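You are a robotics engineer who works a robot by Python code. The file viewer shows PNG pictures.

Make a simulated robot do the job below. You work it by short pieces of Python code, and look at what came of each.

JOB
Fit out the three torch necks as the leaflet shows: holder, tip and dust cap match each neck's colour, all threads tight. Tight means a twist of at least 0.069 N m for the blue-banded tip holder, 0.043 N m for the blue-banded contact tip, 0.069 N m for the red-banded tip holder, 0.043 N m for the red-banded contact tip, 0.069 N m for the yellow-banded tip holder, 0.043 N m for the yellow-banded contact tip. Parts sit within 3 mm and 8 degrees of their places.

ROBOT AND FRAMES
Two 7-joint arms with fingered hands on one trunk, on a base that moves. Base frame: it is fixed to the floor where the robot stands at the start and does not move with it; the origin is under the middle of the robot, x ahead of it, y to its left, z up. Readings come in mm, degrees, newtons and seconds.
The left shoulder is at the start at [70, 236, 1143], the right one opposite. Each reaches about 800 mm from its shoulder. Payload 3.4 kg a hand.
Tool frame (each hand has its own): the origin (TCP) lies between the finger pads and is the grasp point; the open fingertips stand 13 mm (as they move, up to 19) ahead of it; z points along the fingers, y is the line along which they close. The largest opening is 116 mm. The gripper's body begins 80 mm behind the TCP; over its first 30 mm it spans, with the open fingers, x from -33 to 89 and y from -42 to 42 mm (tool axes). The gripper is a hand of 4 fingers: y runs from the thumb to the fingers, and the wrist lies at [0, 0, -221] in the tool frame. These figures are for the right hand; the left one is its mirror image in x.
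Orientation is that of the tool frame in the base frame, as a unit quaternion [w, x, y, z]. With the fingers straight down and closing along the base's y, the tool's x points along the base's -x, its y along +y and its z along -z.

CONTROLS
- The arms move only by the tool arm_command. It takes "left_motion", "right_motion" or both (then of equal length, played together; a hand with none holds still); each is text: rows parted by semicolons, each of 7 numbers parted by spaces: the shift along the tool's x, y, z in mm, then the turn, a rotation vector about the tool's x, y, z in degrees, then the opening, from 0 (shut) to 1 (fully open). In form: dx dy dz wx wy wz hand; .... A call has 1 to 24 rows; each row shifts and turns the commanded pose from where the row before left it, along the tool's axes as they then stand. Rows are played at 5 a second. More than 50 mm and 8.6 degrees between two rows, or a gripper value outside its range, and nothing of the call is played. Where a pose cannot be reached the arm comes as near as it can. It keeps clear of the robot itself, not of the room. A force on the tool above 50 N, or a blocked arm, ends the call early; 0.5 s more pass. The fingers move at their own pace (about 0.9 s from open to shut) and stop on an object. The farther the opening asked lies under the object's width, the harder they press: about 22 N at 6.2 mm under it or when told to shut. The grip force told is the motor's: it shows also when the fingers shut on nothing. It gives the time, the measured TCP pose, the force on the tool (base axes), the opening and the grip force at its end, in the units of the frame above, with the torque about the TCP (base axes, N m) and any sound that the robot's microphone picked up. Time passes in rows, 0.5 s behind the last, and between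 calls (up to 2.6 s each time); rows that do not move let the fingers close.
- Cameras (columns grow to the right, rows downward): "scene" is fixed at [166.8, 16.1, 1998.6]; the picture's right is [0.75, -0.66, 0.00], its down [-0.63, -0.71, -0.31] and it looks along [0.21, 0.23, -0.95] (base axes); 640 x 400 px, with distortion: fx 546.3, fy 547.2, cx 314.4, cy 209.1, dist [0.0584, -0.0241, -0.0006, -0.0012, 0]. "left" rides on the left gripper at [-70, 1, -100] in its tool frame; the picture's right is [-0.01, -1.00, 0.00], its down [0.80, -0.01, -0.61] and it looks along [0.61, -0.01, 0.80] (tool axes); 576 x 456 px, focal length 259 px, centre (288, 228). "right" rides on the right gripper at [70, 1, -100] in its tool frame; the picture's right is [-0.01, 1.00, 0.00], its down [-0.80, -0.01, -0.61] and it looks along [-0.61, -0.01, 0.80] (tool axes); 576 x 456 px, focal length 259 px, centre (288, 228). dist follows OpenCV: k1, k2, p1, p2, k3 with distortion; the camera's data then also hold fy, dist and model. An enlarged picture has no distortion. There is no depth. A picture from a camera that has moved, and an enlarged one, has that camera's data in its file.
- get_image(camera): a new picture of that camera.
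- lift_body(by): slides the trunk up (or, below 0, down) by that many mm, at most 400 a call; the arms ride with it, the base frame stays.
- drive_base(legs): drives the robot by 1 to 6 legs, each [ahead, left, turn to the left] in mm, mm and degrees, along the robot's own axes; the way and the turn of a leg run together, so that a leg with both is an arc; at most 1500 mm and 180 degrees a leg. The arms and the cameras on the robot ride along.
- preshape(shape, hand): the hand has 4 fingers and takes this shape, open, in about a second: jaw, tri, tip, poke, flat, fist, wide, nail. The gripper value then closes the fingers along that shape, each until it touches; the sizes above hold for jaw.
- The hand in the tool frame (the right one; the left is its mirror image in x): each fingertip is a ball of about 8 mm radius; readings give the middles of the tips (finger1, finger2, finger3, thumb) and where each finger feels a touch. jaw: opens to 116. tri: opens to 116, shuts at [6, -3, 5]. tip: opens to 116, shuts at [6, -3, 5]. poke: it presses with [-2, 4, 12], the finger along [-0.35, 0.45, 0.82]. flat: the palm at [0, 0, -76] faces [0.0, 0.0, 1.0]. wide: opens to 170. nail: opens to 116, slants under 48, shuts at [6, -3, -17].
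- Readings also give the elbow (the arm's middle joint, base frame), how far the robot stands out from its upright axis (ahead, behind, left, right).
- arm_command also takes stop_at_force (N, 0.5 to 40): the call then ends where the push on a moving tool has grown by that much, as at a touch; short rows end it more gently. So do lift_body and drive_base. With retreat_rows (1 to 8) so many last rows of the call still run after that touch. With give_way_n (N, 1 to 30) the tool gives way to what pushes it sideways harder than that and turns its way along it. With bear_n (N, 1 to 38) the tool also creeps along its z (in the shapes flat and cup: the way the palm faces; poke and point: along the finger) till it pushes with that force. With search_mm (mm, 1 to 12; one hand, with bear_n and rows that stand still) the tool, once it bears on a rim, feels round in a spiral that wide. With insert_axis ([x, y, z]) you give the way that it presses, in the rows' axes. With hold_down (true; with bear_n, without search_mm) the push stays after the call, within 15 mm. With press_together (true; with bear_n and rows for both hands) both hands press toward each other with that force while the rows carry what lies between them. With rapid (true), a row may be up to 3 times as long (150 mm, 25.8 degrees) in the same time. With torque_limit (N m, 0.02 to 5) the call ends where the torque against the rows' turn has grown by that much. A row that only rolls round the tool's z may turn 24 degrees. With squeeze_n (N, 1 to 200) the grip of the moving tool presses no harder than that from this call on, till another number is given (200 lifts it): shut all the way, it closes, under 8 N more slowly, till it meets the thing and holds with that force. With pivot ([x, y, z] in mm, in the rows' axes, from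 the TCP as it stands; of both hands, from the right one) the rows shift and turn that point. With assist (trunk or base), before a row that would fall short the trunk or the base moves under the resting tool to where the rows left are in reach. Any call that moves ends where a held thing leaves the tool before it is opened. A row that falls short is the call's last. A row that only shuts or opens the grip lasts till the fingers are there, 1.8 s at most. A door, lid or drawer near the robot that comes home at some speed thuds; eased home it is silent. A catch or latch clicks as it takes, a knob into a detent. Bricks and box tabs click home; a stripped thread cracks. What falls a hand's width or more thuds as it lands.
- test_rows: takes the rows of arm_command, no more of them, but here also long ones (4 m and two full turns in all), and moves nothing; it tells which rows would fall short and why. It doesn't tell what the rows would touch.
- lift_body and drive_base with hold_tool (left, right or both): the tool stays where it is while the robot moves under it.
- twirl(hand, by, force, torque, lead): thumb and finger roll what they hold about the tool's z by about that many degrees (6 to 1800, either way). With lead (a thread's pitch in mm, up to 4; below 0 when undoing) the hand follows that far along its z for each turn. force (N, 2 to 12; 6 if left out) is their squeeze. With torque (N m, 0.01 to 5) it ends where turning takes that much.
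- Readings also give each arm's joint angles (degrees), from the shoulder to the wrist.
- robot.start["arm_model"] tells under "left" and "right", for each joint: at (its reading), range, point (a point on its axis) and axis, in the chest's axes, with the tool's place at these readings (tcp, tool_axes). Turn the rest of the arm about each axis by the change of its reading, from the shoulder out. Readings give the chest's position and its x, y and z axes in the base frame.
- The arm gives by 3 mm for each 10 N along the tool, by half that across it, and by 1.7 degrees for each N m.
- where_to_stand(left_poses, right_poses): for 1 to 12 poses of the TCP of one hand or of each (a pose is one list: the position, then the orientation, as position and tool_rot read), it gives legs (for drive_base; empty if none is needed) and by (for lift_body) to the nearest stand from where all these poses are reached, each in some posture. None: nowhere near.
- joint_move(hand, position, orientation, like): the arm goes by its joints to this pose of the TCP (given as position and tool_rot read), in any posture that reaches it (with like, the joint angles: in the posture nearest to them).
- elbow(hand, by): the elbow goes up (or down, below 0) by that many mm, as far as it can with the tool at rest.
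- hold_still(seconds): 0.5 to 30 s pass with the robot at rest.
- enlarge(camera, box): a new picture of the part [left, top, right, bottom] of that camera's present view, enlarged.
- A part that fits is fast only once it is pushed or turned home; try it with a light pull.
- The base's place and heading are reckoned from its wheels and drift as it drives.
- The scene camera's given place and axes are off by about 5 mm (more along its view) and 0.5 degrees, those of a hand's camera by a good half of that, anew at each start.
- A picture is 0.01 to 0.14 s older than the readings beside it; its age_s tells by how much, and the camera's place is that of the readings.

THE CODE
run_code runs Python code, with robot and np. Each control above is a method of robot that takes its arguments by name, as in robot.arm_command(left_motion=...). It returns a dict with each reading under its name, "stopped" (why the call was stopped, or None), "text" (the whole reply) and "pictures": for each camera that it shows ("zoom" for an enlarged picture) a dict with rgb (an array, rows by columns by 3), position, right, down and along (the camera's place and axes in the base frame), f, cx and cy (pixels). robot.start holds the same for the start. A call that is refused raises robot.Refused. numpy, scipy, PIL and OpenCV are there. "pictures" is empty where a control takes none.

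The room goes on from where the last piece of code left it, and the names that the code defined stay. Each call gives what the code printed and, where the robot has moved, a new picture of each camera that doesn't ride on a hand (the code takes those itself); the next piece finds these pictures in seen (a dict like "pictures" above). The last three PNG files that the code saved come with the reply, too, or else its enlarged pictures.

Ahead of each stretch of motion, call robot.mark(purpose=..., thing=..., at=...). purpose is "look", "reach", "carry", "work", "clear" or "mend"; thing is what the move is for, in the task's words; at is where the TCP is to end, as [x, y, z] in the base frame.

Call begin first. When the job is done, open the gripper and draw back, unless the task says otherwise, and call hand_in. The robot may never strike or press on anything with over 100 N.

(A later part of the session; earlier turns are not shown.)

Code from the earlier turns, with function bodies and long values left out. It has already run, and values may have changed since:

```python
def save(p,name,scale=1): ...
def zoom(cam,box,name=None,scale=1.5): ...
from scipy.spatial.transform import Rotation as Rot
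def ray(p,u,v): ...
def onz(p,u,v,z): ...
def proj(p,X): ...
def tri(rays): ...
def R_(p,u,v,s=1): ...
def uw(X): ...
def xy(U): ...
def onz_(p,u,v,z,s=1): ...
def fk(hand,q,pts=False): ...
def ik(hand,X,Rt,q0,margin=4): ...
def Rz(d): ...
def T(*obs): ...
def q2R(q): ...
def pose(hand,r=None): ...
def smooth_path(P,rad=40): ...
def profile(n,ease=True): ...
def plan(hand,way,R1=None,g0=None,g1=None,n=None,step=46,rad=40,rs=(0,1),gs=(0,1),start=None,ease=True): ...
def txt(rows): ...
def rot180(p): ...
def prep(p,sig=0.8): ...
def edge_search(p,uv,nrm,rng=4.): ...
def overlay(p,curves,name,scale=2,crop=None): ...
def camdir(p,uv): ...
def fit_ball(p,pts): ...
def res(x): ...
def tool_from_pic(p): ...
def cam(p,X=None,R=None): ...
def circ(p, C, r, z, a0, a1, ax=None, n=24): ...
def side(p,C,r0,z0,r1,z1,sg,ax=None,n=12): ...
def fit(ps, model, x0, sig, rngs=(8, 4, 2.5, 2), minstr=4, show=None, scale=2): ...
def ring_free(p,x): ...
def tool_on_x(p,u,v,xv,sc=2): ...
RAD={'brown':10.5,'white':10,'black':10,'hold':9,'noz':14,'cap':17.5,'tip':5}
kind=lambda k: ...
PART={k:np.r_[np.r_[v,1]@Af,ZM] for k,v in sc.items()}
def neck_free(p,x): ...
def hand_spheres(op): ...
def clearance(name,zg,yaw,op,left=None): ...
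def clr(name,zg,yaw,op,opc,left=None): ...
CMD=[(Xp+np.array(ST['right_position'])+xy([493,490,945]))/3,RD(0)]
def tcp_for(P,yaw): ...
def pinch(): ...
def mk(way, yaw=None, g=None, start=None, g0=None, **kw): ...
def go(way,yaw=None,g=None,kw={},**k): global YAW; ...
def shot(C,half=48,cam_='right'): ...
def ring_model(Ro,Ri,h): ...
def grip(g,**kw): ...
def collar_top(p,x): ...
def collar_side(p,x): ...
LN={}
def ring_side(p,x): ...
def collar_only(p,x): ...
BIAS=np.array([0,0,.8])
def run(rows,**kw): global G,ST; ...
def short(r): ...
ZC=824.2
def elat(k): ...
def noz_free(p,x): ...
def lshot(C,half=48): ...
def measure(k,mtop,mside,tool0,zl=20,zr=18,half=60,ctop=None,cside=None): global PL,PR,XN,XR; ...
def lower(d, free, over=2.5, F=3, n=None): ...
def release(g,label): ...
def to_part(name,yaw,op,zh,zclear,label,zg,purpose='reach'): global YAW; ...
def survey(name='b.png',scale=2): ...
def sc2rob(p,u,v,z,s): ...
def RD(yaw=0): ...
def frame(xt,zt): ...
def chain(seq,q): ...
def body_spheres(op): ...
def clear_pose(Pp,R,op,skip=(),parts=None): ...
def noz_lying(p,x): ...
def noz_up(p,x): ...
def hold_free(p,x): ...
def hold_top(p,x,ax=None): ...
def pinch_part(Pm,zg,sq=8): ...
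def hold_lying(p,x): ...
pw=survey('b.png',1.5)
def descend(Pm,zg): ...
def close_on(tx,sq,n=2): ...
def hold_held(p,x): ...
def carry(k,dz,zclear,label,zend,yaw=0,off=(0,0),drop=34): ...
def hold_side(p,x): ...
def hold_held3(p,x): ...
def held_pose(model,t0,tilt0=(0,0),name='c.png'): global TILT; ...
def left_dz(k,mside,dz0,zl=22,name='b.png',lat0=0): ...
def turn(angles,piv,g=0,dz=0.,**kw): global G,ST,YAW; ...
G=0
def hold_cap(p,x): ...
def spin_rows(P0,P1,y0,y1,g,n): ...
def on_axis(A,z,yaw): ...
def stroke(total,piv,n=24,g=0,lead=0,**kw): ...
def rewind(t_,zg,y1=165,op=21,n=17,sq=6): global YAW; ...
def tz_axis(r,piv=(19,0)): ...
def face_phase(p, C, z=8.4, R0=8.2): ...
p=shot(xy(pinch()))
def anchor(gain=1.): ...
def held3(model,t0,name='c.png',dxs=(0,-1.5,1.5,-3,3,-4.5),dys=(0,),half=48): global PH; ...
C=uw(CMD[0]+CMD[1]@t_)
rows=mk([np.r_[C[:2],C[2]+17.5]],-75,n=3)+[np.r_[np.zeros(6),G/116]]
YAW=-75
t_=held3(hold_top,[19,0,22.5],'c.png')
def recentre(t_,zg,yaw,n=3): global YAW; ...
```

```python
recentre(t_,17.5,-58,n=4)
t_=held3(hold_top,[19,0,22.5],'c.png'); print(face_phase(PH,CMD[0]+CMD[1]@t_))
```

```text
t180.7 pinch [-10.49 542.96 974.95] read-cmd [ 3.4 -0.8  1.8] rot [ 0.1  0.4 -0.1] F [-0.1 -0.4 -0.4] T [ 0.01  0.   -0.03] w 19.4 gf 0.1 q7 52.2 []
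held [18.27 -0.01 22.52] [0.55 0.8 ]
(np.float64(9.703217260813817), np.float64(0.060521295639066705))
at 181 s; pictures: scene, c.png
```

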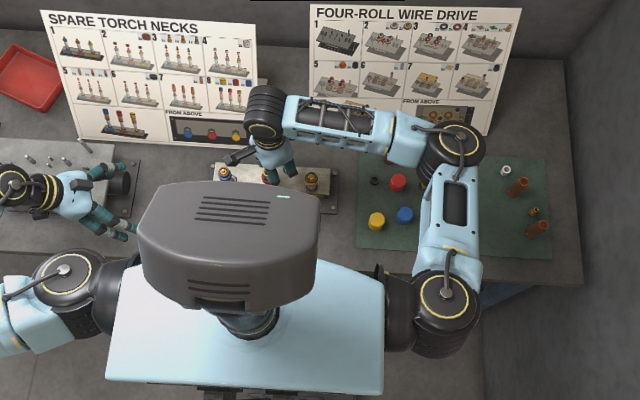

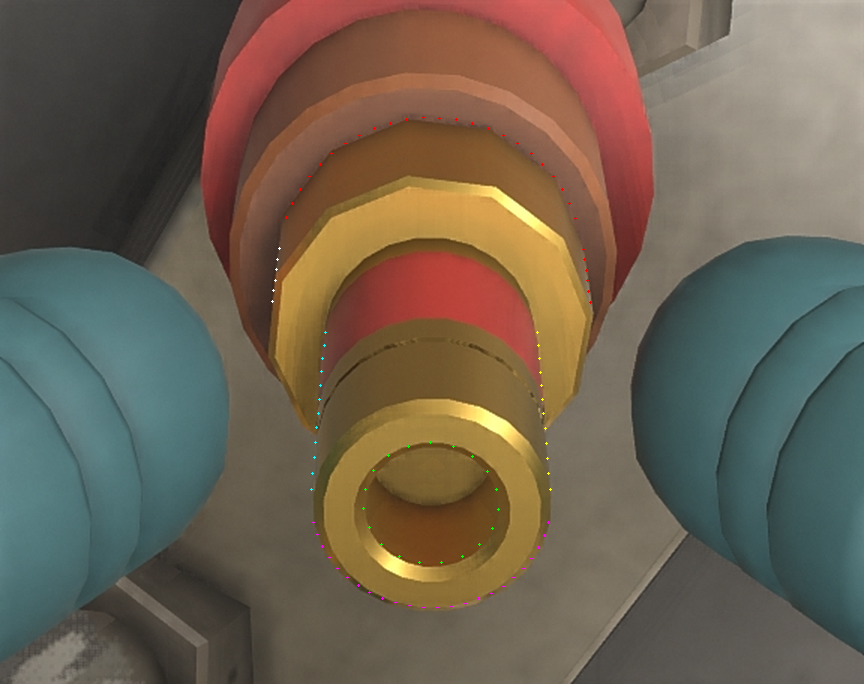

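```python
CMD[0]=CMD[0]+xy([3.4,-.6,.5])
r=run([np.zeros(7)]*2,squeeze_n=20); print(r['right_fingertips'])
t_=held3(hold_held,[18.3,0,22.5],'a.png',dxs=(0,-1.5,1.5))
r=turn([2]*12,(t_[0]-.7,t_[1]),torque_limit=.09); print(r['right_fingertips'],r['stopped'])
t_=held3(hold_held,[18.3,0,22.5],'c.png'); print(face_phase(PH,CMD[0]+CMD[1]@t_))
```

```text
t182.2 pinch [ -7.09 542.36 975.45] read-cmd [0.1 0.2 1.4] rot [ 0.1  0.4 -0.1] F [-0.4  0.8 -0.8] T [ 0.05 -0.02  0.  ] w 5.8 gf 19.6 q7 52.2 ['right_mean force: [-0.14, 0.07, 0.36]', 'right_touch: [[18.1, 3.6, 4.2], -, -, [17.8, -5.7, 3.0]]']
[[19.4, 10.5, 4.1], [-19.0, 6.3, 3.8], [-19.0, -5.6, 3.5], [17.7, -11.2, 4.2]]
held [18.41 -0.12 23.01] [1.17 0.82]
t185.4 pinch [ -7.23 542.89 975.45] read-cmd [-2.   0.1 -1.4] rot [0.2 0.1 0.2] F [-4.3 -0.4 -0.2] T [ 0.04 -0.04 -0.01] w 6.4 gf 19.7 q7 76.8 ['right_touch: [[17.6, 5.6, 3.3], -, -, [17.1, -6.7, 3.1]]']
   turned 24 yaw -82  Tz about axis -0.005 ["right joints allow a turn about the tool's z of: [100.0, -250.0]"]
[[19.7, 10.0, 3.6], [-18.7, 5.3, 3.6], [-18.8, -4.9, 2.9], [18.0, -9.4, 2.7]] None
held [17.27 -0.18 21.47] [0.94 0.77]
(np.float64(6.888791806268219), np.float64(0.0644237714157385))
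at 185 s; pictures: scene, a.png, c.png
```

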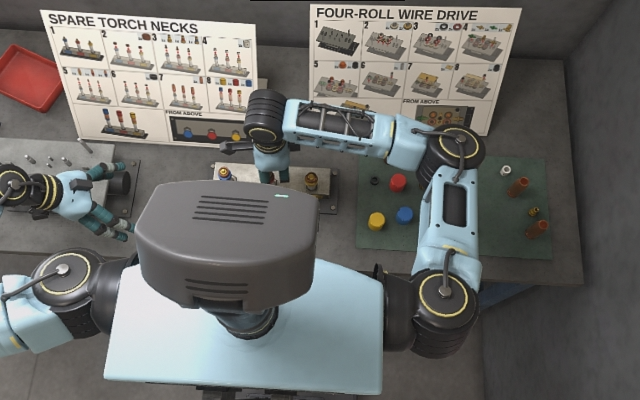

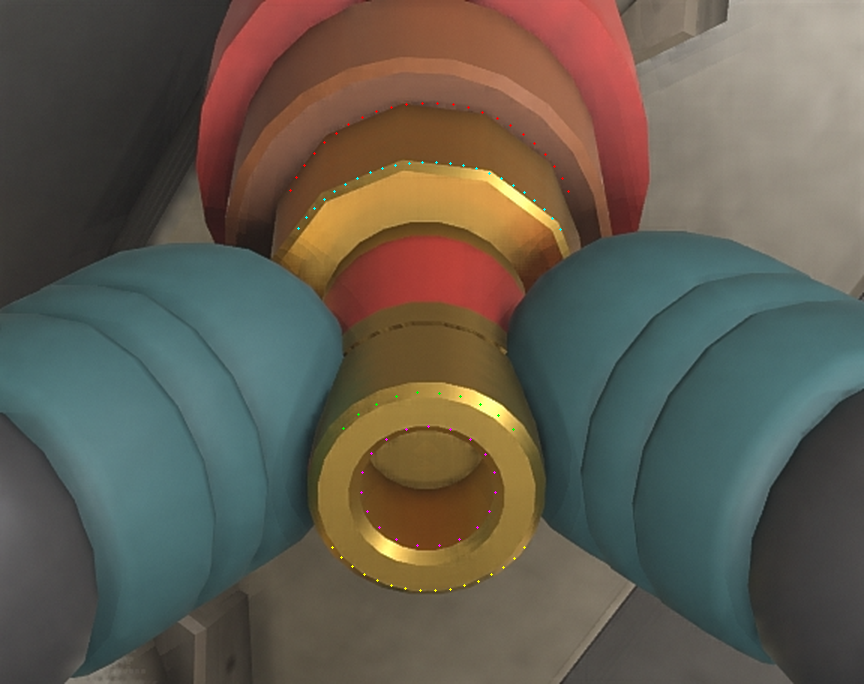

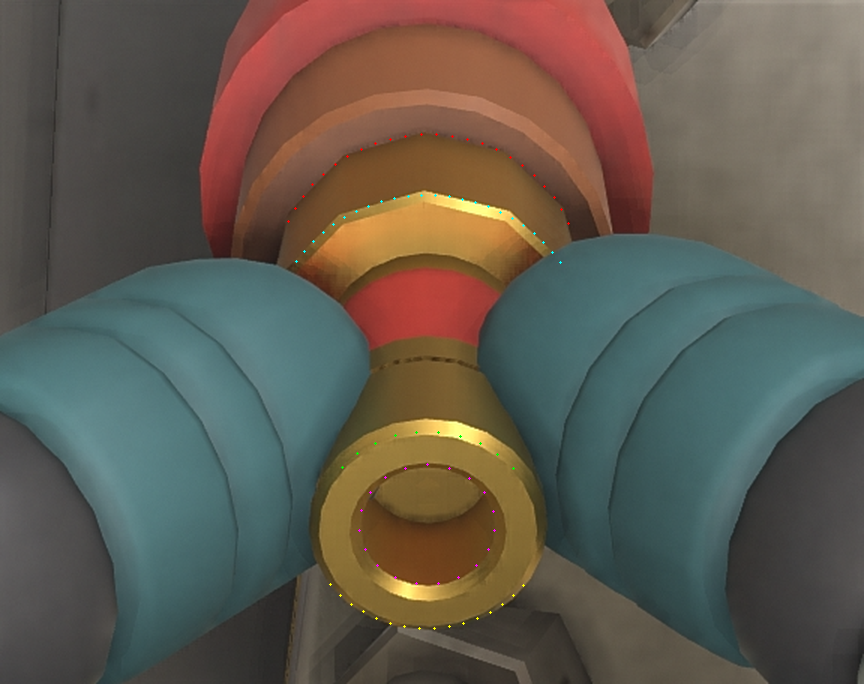

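```python
def reopen(t_,zg,yaw,op=19,n=5,xt=19.2):
    global YAW
    C=uw(CMD[0]+CMD[1]@t_); A=C[:2]-uw(CMD[1][:,0])[:2]*1.0
    rows=[np.r_[np.zeros(6),op/116]]+mk([on_axis(A,C[2]+zg,yaw)-uw(RD(yaw)[:,0])*(xt-19)],yaw,n=n,g=op,g0=op)
    run(rows,rapid=True); YAW=yaw
reopen(np.array([18.4,-.1,22.3]),17.5,-45)
t_=held3(hold_top,[19,0,22.5],'a.png'); print(face_phase(PH,CMD[0]+CMD[1]@t_))
```

```text
t188.6 pinch [ -6.2  542.44 975.65] read-cmd [-1.6  0.3  0. ] rot [ 0.2 -0.  -0.1] F [-0.7 -0.1  0.4] T [ 0.01 -0.05  0.01] w 19.1 gf 0.0 q7 38.8 []
held [18.82 -0.11 22.5 ] [0.63 0.9 ]
(np.float64(10.6699652347732), np.float64(0.06277037611691676))
at 189 s; pictures: scene, a.png
```

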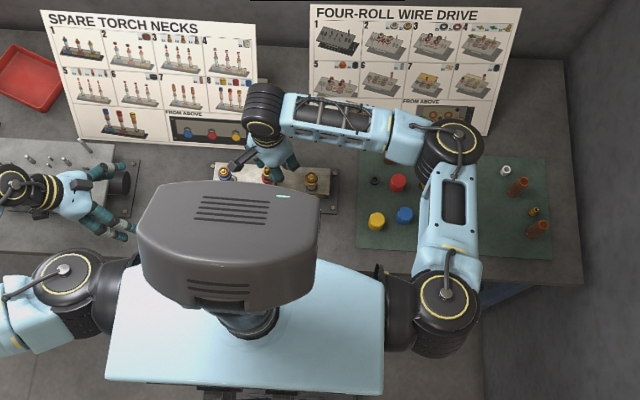

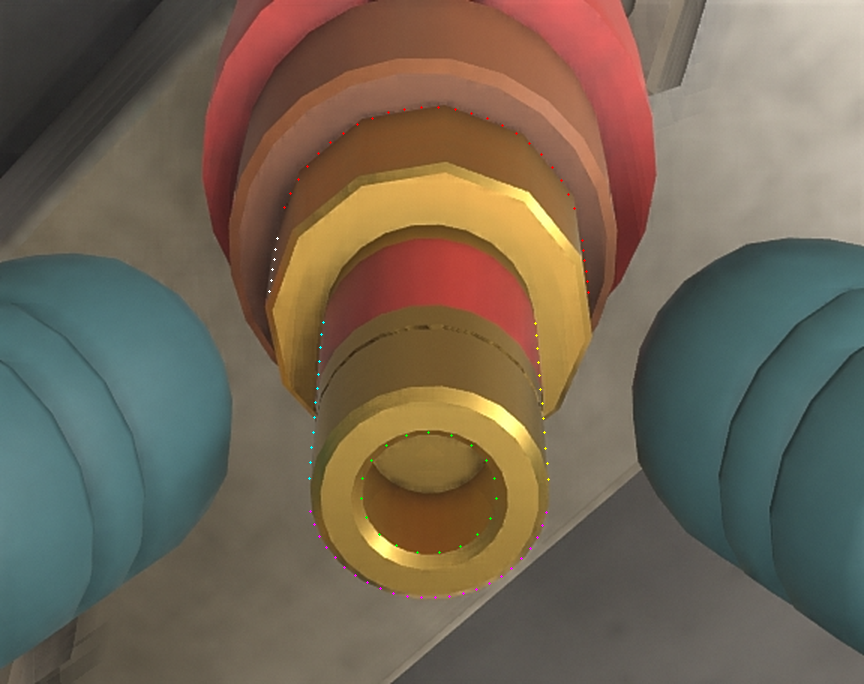

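```python
def twist(angles,piv,sq,lim,pre=1):
    r=turn([0]*pre+list(angles),piv,squeeze_n=sq,torque_limit=lim); print('   tips',r['right_fingertips'],'| stopped:',r['stopped']); return r
r=twist([4,6,6,6,6],(t_[0]-.7,t_[1]),20,.075)
t_=held3(hold_held,[18.8,0,22.5],'c.png'); print(face_phase(PH,CMD[0]+CMD[1]@t_))
```

```text
t191.1 pinch [ -6.37 542.82 975.65] read-cmd [-0.6 -0.2 -0.5] rot [-0.1 -0.2 -0. ] F [-0.8 -0.6  0.3] T [ 0.02 -0.04  0.05] w 4.3 gf 20.1 q7 66.2 ['right_touch: [[18.1, 5.0, 3.3], -, -, [18.2, -5.2, 3.1]]', 'stopped in row 6 (right hand): the torque grew by the amount asked; the commanded pose is now the measured one']
   turned 27 yaw -72  Tz about axis 0.045 ["right joints allow a turn about the tool's z of: [110.0, -240.0]"]
   tips [[19.1, 10.1, 3.5], [-19.2, 5.4, 3.5], [-19.2, -4.8, 2.6], [18.1, -10.0, 4.4]] | stopped: stopped in row 6 (right hand): the torque grew by the amount asked; the commanded pose is now the measured one
held [18.47  0.13 21.82] [0.9  0.74]
(np.float64(7.139688826381515), np.float64(0.06511305171358223))
at 191 s; pictures: scene, c.png
```

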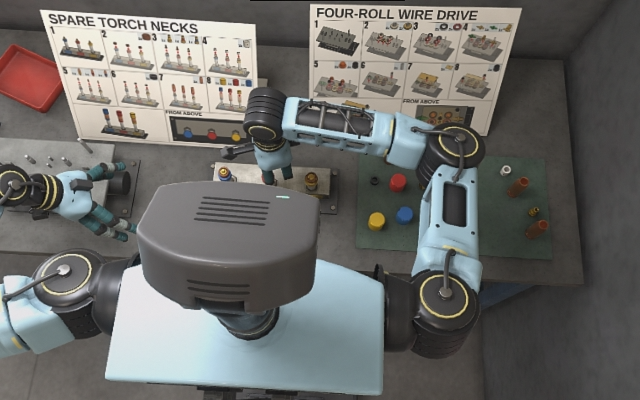

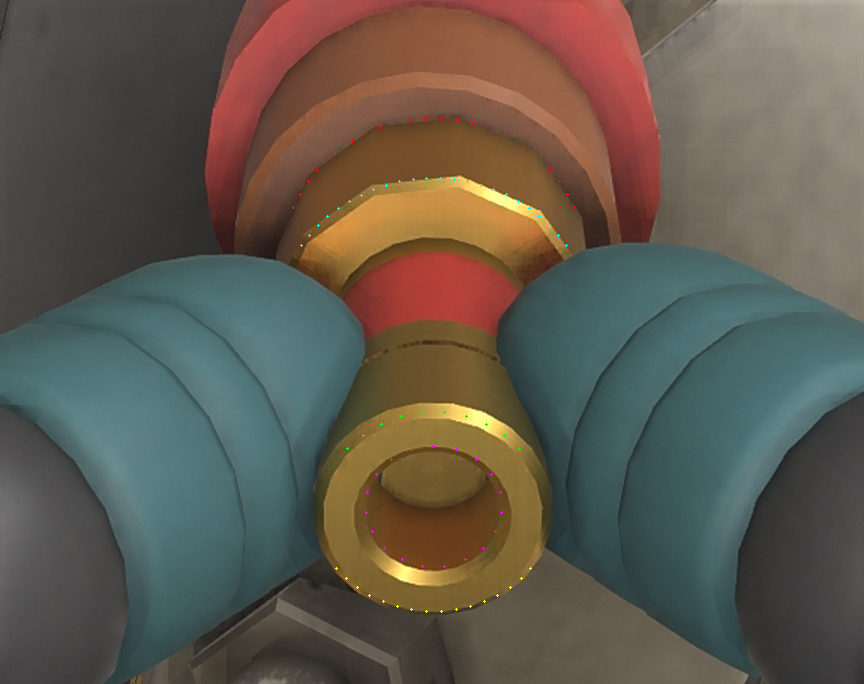

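```python
r=twist([8.5]*4,(t_[0]-.9,t_[1]),24,.095,pre=0)
t_=held3(hold_held,[18.5,0,22],'c.png'); print(face_phase(PH,CMD[0]+CMD[1]@t_))
print([l for l in r['text'].split('\n') if 'sound' in l or 'heard' in l])
```

```text
t192.4 pinch [ -6.46 543.65 975.65] read-cmd [-6.9  3.7 -1. ] rot [ 0.2 -0.2 -0.2] F [-15.6   6.4   0.4] T [-0.01 -0.01 -0.02] w 3.8 gf 22.2 q7 101.3 ['right_touch: [[14.0, 2.6, 2.4], -, -, [16.9, -3.3, 2.0]]']
   turned 34 yaw -106  Tz about axis 0.011 ["right joints allow a turn about the tool's z of: [80.0, -270.0]"]
   tips [[18.4, 5.9, 3.3], [-19.2, 5.4, 3.5], [-19.2, -4.8, 2.6], [20.9, -6.7, 2.2]] | stopped: None
held [21.21 -1.02 22.5 ] [0.8  0.29]
(np.float64(28.746656401784595), np.float64(0.0030385805164143916))
[]
at 192 s; pictures: scene, c.png
```

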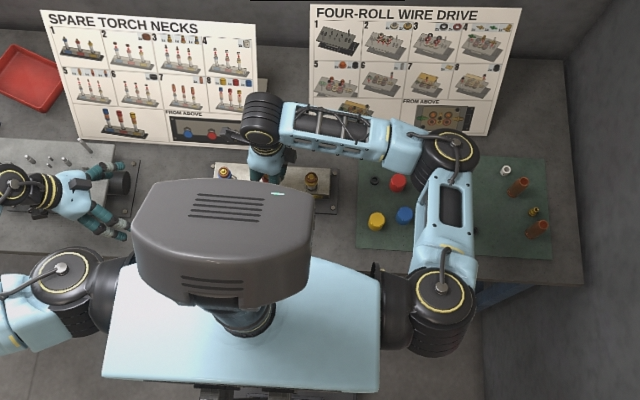

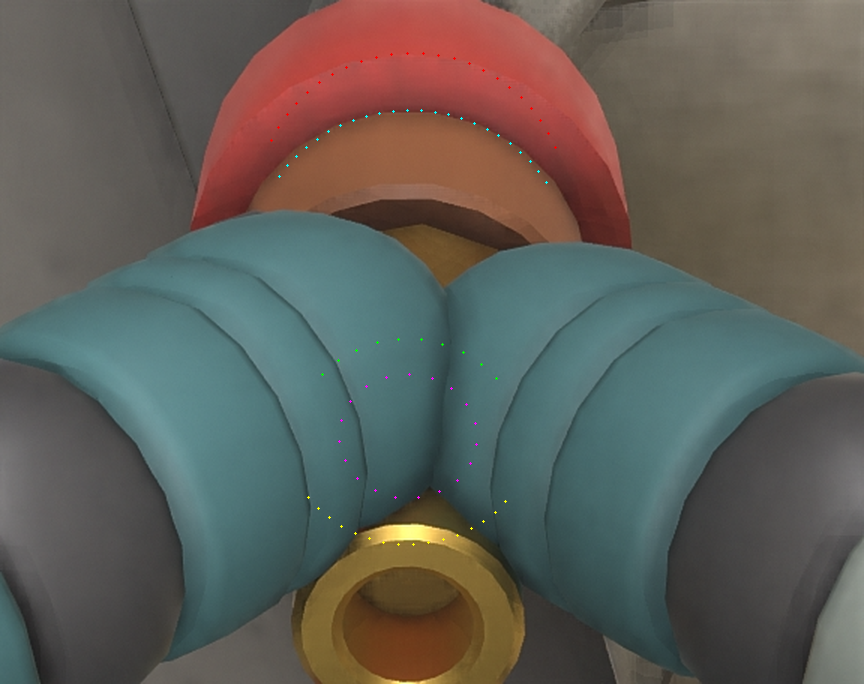

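```python
robot.mark(purpose='work',thing='tighten the red-banded tip holder by its base',at=list(tcp_for([-6.4,542.6,965],-70)))
rows=[np.r_[np.zeros(6),26/116]]+mk([np.array([-6.0,542.3,976.5])],-45,n=6,g=26,g0=26)
run(rows,rapid=True); YAW=-45
t_=held3(hold_top,[19,0,23.3],'a.png'); print(face_phase(PH,CMD[0]+CMD[1]@t_))
pl=lshot(LN['R'][:3]+[0,0,22]); save(pl,'b.png',1.5)
```

```text
t196.3 pinch [ -6.  542.3 976.5] read-cmd [-1.  -0.3 -0.7] rot [ 0.  -0.3 -0.5] F [ 1.   0.1 -0.4] T [0.01 0.01 0.01] w 25.7 gf 0.1 q7 39.4 []
held [18.06 -0.07 22.39] [0.58 0.88]
(np.float64(10.941962591979218), np.float64(0.061992274025471646))
at 196 s; pictures: scene, a.png, b.png
```

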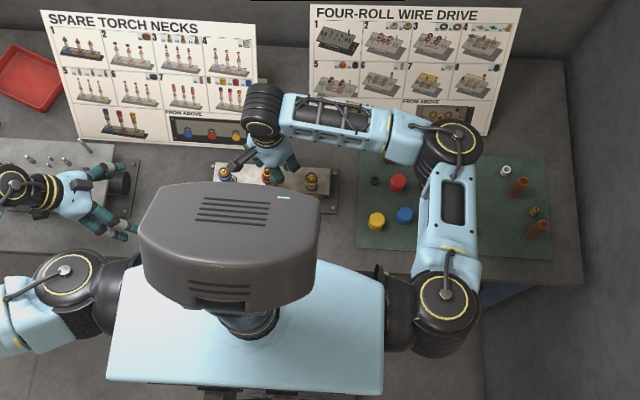

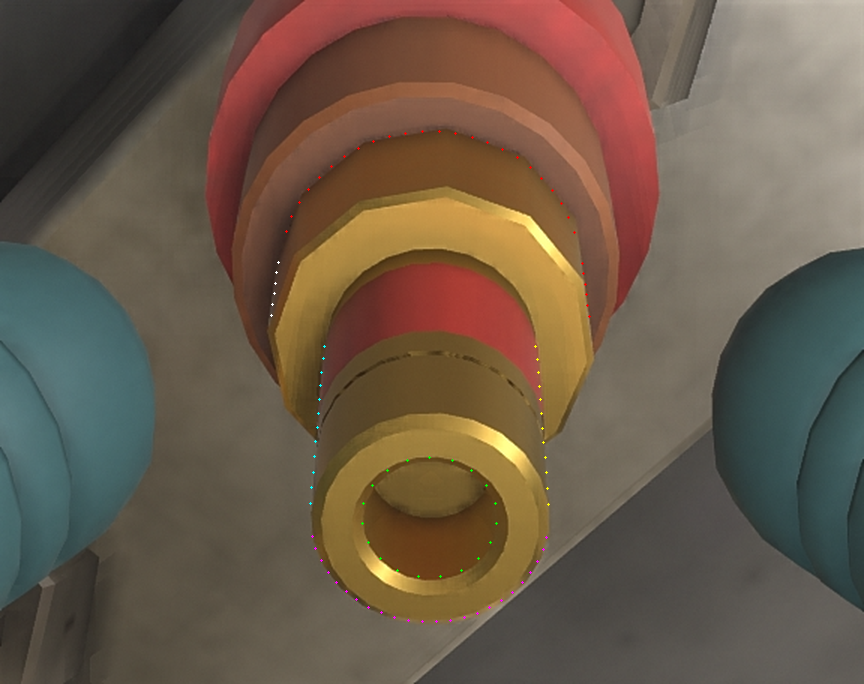

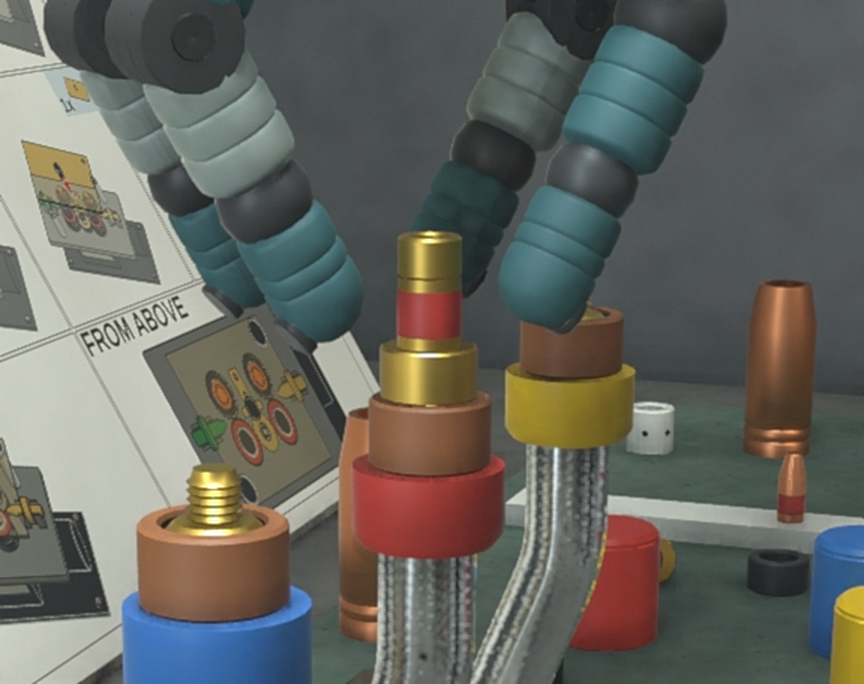

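```python
C=uw(CMD[0]+CMD[1]@t_)
go([np.r_[C[:2],C[2]+12]-uw(CMD[1][:,0])*.2,np.r_[C[:2],C[2]+5.2]-uw(CMD[1][:,0])*.2],n=3,rad=3)
t_=held3(hold_top,[19,0,10.2],'a.png',dxs=(0,-1.5,1.5)); print(face_phase(PH,CMD[0]+CMD[1]@t_))
pl=lshot(LN['R'][:3]+[0,0,22]); save(pl,'b.png',1.5)
```

```text
t197.2 pinch [ -5.15 543.05 964.31] read-cmd [-2.3 -0.3  0.3] rot [ 0.  -0.3 -0.5] F [-0.8 -0.2  0.8] T [-0.01 -0.01  0.02] w 25.7 gf 0.1 q7 39.0 []
held [19.26  0.5  10.3 ] [0.61 0.84]
(np.float64(8.883901001204658), np.float64(0.02582492408109818))
at 197 s; pictures: scene, a.png, b.png
```

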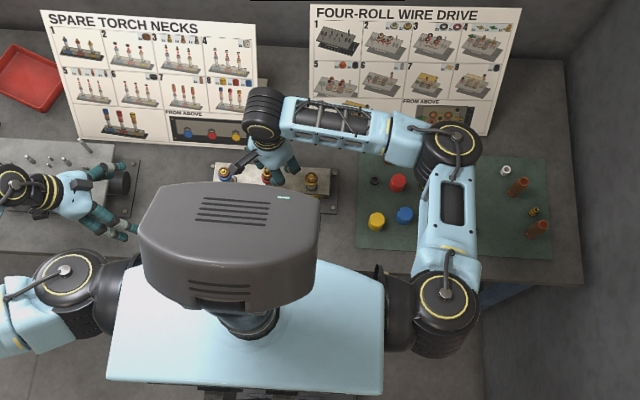

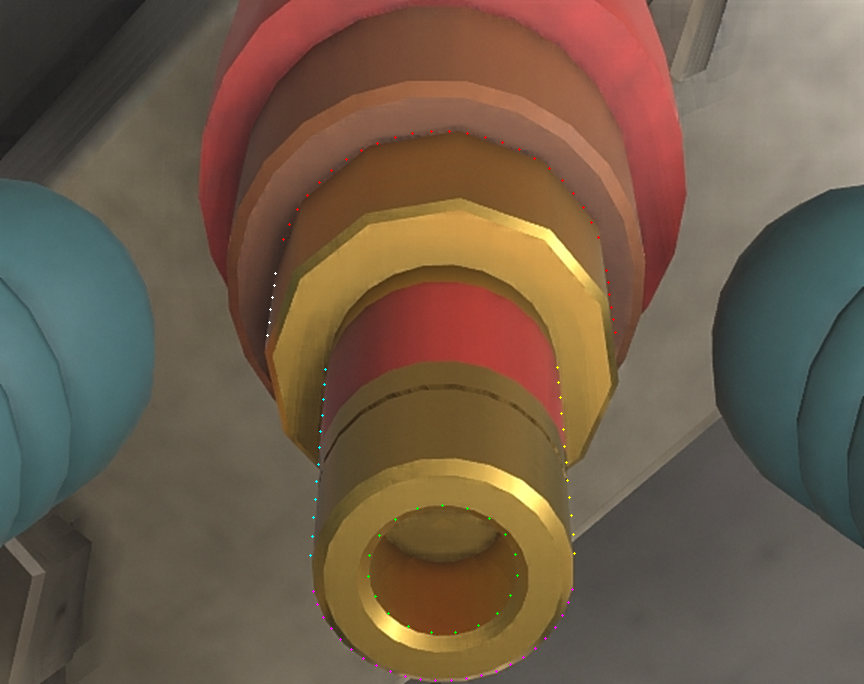

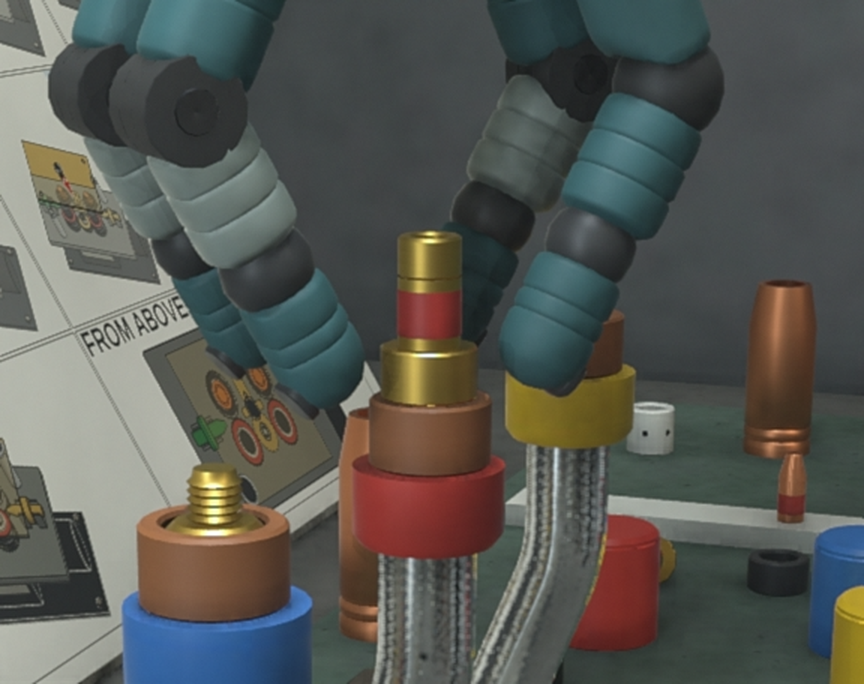

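```python
run([np.r_[0,0,.8,0,0,0,G/116]])
r=twist([4,6,6,6,6],(t_[0]-.7,t_[1]),18,.105)
t_=held3(hold_held,[19,0,9.5],'c.png',dxs=(0,-1.5,1.5)); print(face_phase(PH,CMD[0]+CMD[1]@t_))
pl=lshot(LN['R'][:3]+[0,0,22]); save(pl,'b.png',1.5)
```

```text
t197.4 pinch [ -5.15 543.05 963.51] read-cmd [-2.4 -0.3  0.9] rot [ 0.  -0.3 -0.5] F [-0.1 -0.1  0.7] T [0.   0.01 0.  ] w 25.7 gf 0.0 q7 39.0 []
t200.0 pinch [ -5.46 543.11 963.51] read-cmd [-1.5 -1.6 -0.7] rot [-0.2 -0.1 -0. ] F [-0.1  0.4  0.6] T [ 0.03 -0.04  0.12] w 9.6 gf 17.9 q7 67.1 ['right_touch: [[18.8, 9.3, 3.1], -, -, [19.7, -7.8, 2.5]]', 'stopped in row 6 (right hand): the torque grew by the amount asked; the commanded pose is now the measured one']
   turned 28 yaw -73  Tz about axis 0.128 ["right joints allow a turn about the tool's z of: [110.0, -240.0]"]
   tips [[18.4, 14.2, 4.1], [-19.3, 2.7, 4.1], [-19.3, -7.2, 4.6], [17.9, -12.6, 3.2]] | stopped: stopped in row 6 (right hand): the torque grew by the amount asked; the commanded pose is now the measured one
held [19.55  0.57  8.88] [0.73 0.74]
(np.float64(9.981176397674563), np.float64(0.039345957318327546))
at 200 s; pictures: scene, c.png, b.png
```

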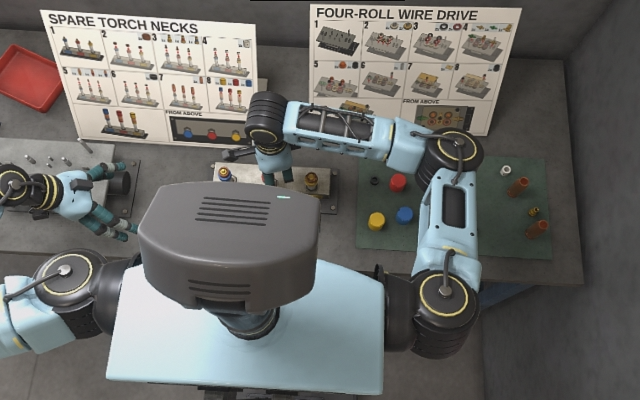

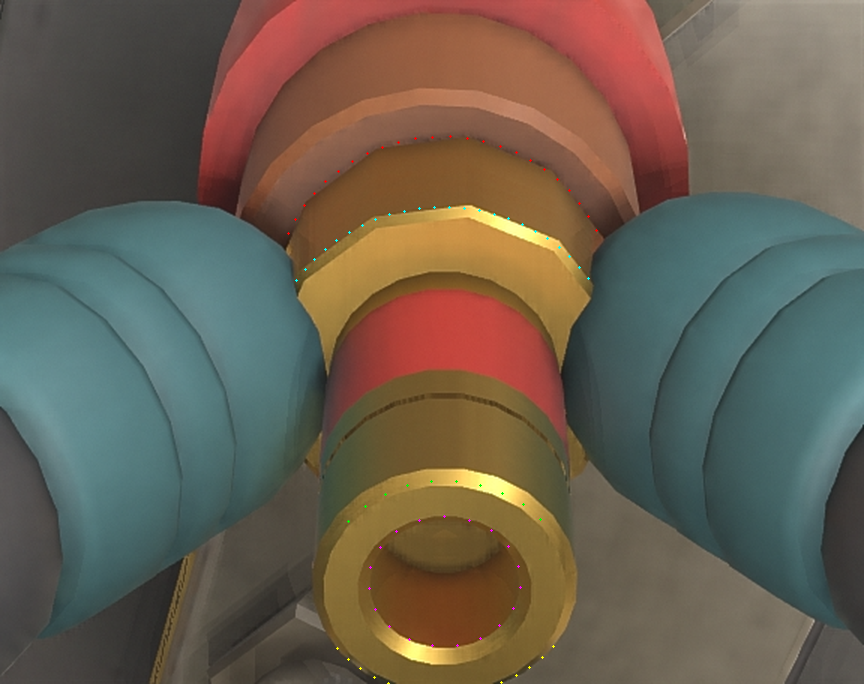

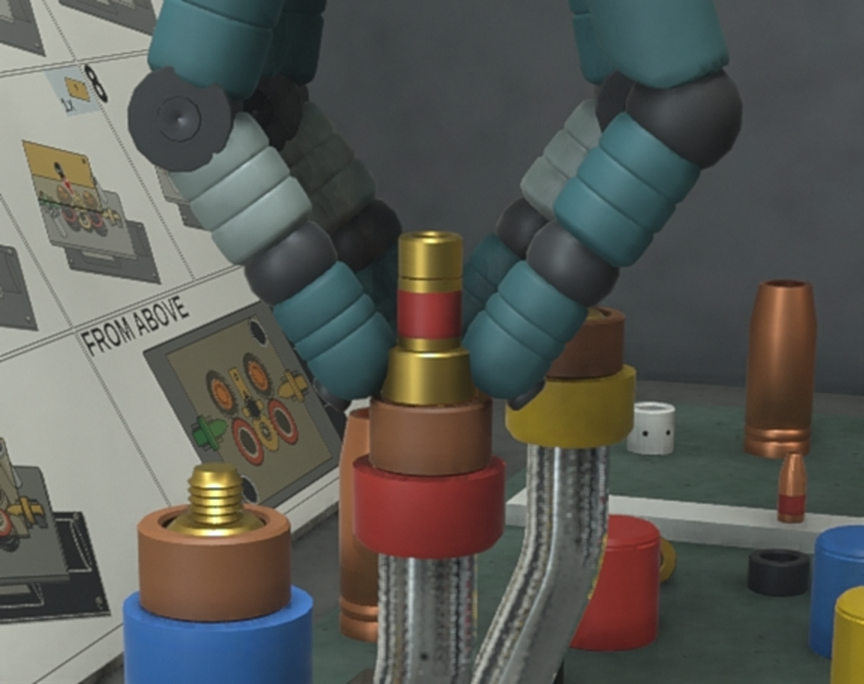

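```python
def noz_top(p,x): return [circ(p,x[:3],10.3,69.2,0,360,n=40),circ(p,x[:3],7.8,69.2,0,360,n=30)]
x,q=fit(pw,noz_top,xy([542,581,ZC]),[3,3,.3],rngs=(8,4,2.5,2)); print('nozB',uw(x),q); nb=uw(x)
x,q=fit(pw,hold_top,xy([580,533,ZC]),[3,3,.3],rngs=(6,4,2.5,2)); print('holdY',uw(x),q); hy=uw(x)
PART['nozB'][:2]=nb[:2]-hy[:2]+PART['holdY'][:2]; print(PART['nozB'])
RAD['noz']=13.4
for y in list(range(20,70,5))+[-140,-130,-120]: print(y,clr('holdY',19.5,y,19,0))
```

```text
nozB [542.18 581.25 824.17] [0.14 1.  ]
holdY [579.45 533.57 824.15] [0.94 1.  ]
[542.64 580.78 823.  ]
20 (np.float64(-3.0), 'nozB')
25 (np.float64(-1.1), 'nozB')
30 (np.float64(0.4), 'nozB')
35 (np.float64(1.5), 'nozB')
40 (np.float64(1.8), 'nozB')
45 (np.float64(0.6), 'nozB')
50 (np.float64(-0.8), 'nozB')
55 (np.float64(-2.6), 'nozB')
60 (np.float64(-5.7), 'nozC')
65 (np.float64(-9.5), 'nozC')
-140 (np.float64(-12.0), 'nozC')
-130 (np.float64(-12.0), 'nozC')
-120 (np.float64(-8.0), 'nozC')
at 200 s; pictures: none, as the robot has not moved
```

```python
release(26,'red-banded tip holder')
anchor()
P=to_part('holdY',38,19,82,1025,'yellow-banded tip holder',19.5)
pw=survey('b.png',1.5)
p=shot(xy(P+[0,0,14]))
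x,q=fit(p,hold_top,xy(P),[3,3,1.5],rngs=(25,20,14,8,4,2.5,2),show='a.png',scale=1.5); print(uw(x),q); Pm=uw(x)
save(lshot(LN['R'][:3]+[0,0,22]),'c.png',1.5)
```

```text
t201.3 pinch [ -5.46 543.11 963.51] read-cmd [-1.6 -1.8 -0.3] rot [-0.3 -0.2 -0.4] F [-0.7  0.   0.7] T [0.01 0.01 0.02] w 25.5 gf 0.1 q7 67.2 ['right_mean force: [0.12, 0.05, -0.47]']
t206.9 pinch [580.2 533.6 906.2] read-cmd [ 0.8  3.  -1.2] rot [ 0.1 -0.   0.1] F [0.3 0.4 0.3] T [ 0.02 -0.04 -0.03] w 17.6 gf 0.1 q7 -128.5 []
[578.42 530.48 825.  ] [0.69 0.84]
at 207 s; pictures: scene, b.png, a.png, c.png
```

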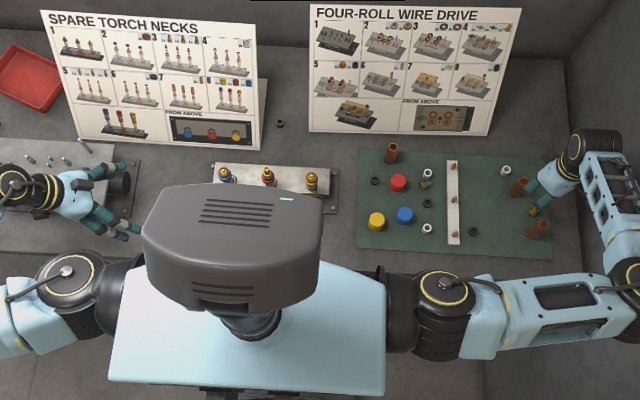

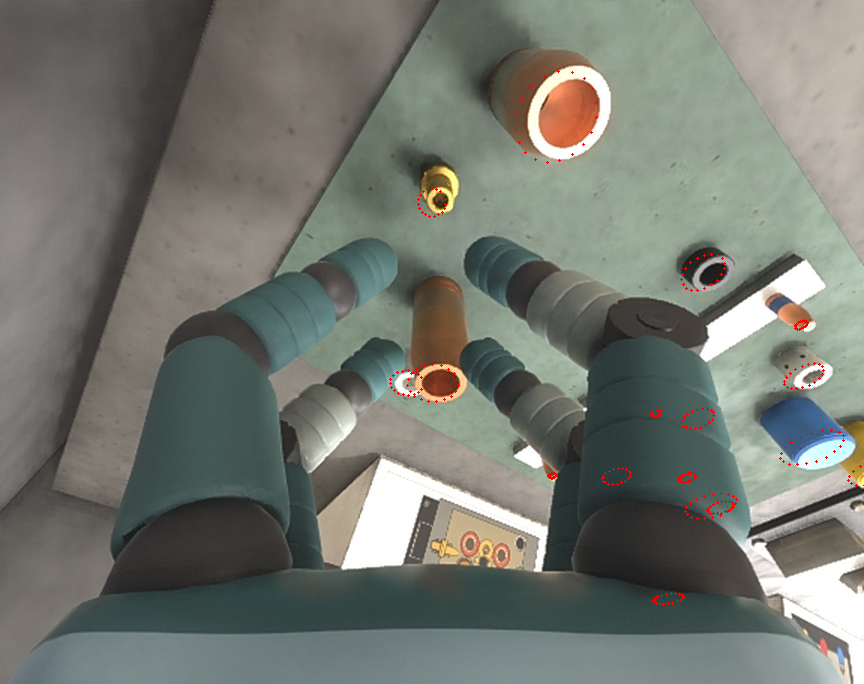

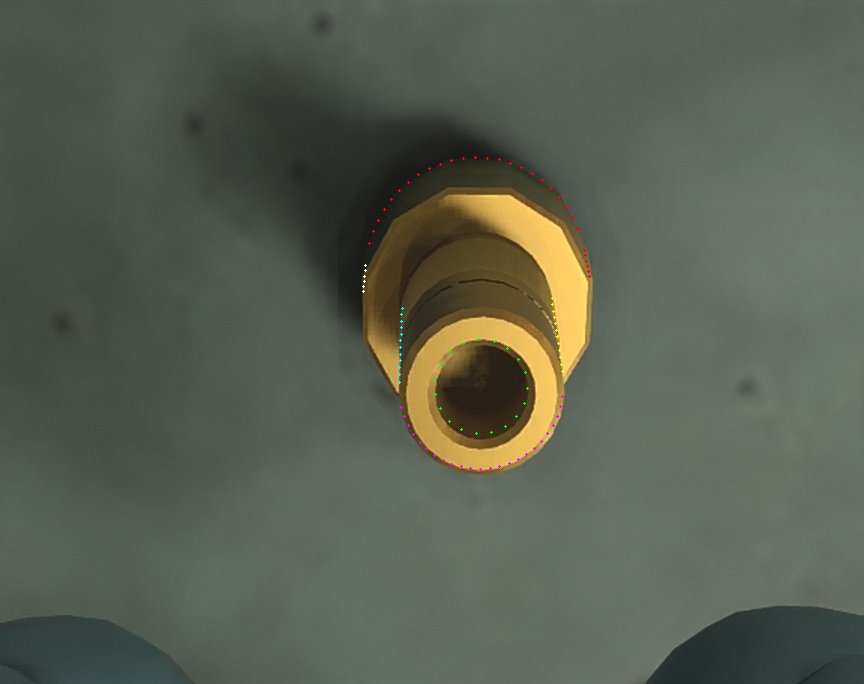

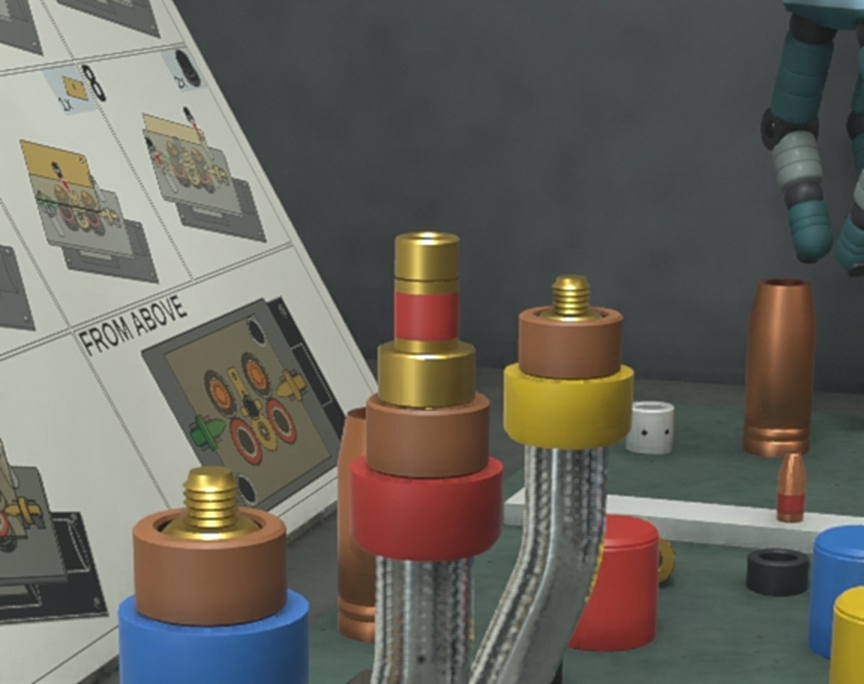

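```python
off=np.array([1.3,2.9,-.8]); CMD[0]=CMD[0]+xy(off); Pm=Pm+off
descend(Pm,19.5)
t_=held3(hold_top,[19,0,24.5],'a.png',dxs=(0,-1.5,1.5),dys=(0,-1,1))
pw=survey('b.png',1.5)
```

```text
t208.4 pinch [579.72 533.38 843.7 ] read-cmd [-1.5 -0.3  2. ] rot [ 0.1 -0.   0.1] F [-0.1  0.1  0.4] T [-0.01  0.04  0.05] w 17.6 gf 0.0 q7 -129.1 []
held [19.6  -0.82 25.21] [0.78 0.89]
at 208 s; pictures: scene, a.png, b.png
```

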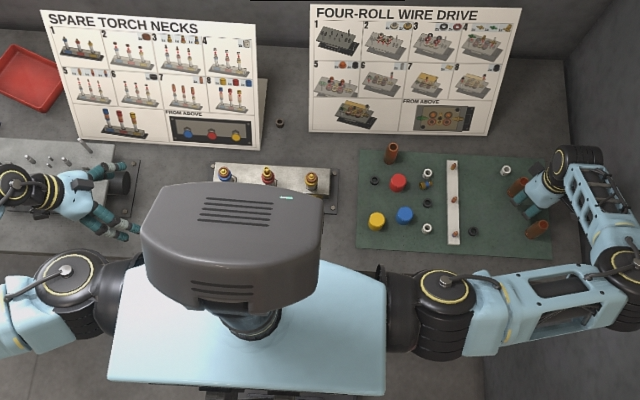

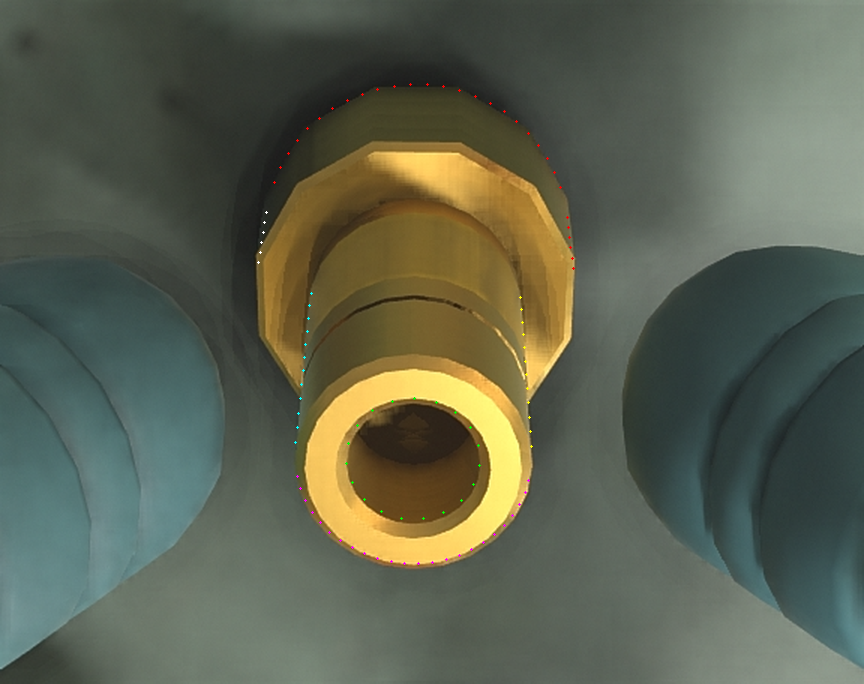

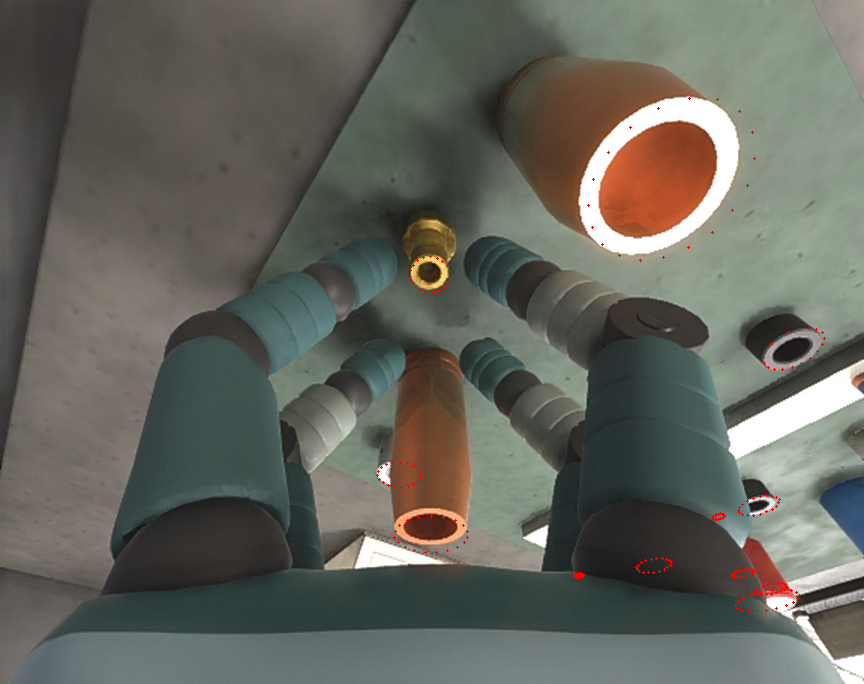

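```python
rows=[np.r_[.8,-.6,.8,0,0,0,G/116],np.r_[np.zeros(6),G/116],np.zeros(7),np.zeros(7),np.zeros(7)]
r=run(rows,squeeze_n=4); print(r['right_fingertips'])
t_=held_pose(hold_held,[19.2,-.5,24.5],name='a.png')
pw=survey('b.png',1.5)
```

```text
t210.2 pinch [580.69 533.12 842.9 ] read-cmd [-1.5 -0.2  1.3] rot [ 0.1 -0.   0.1] F [ 0.4 -1.2  0.6] T [-0.02  0.02 -0.01] w 3.4 gf 4.0 q7 -129.3 ['right_mean force: [0.06, 0.17, 0.25]', 'right_touch: [[19.7, 6.1, 3.6], -, -, [17.9, -4.0, 4.5]]']
[[18.6, 11.6, 5.4], [-19.4, 7.0, 4.2], [-19.1, -4.8, 4.3], [17.8, -10.0, 5.1]]
held [18.43  0.85 24.48] tilt [ 2.34 -1.57] [0.7  0.64]
at 210 s; pictures: scene, a.png, b.png
```

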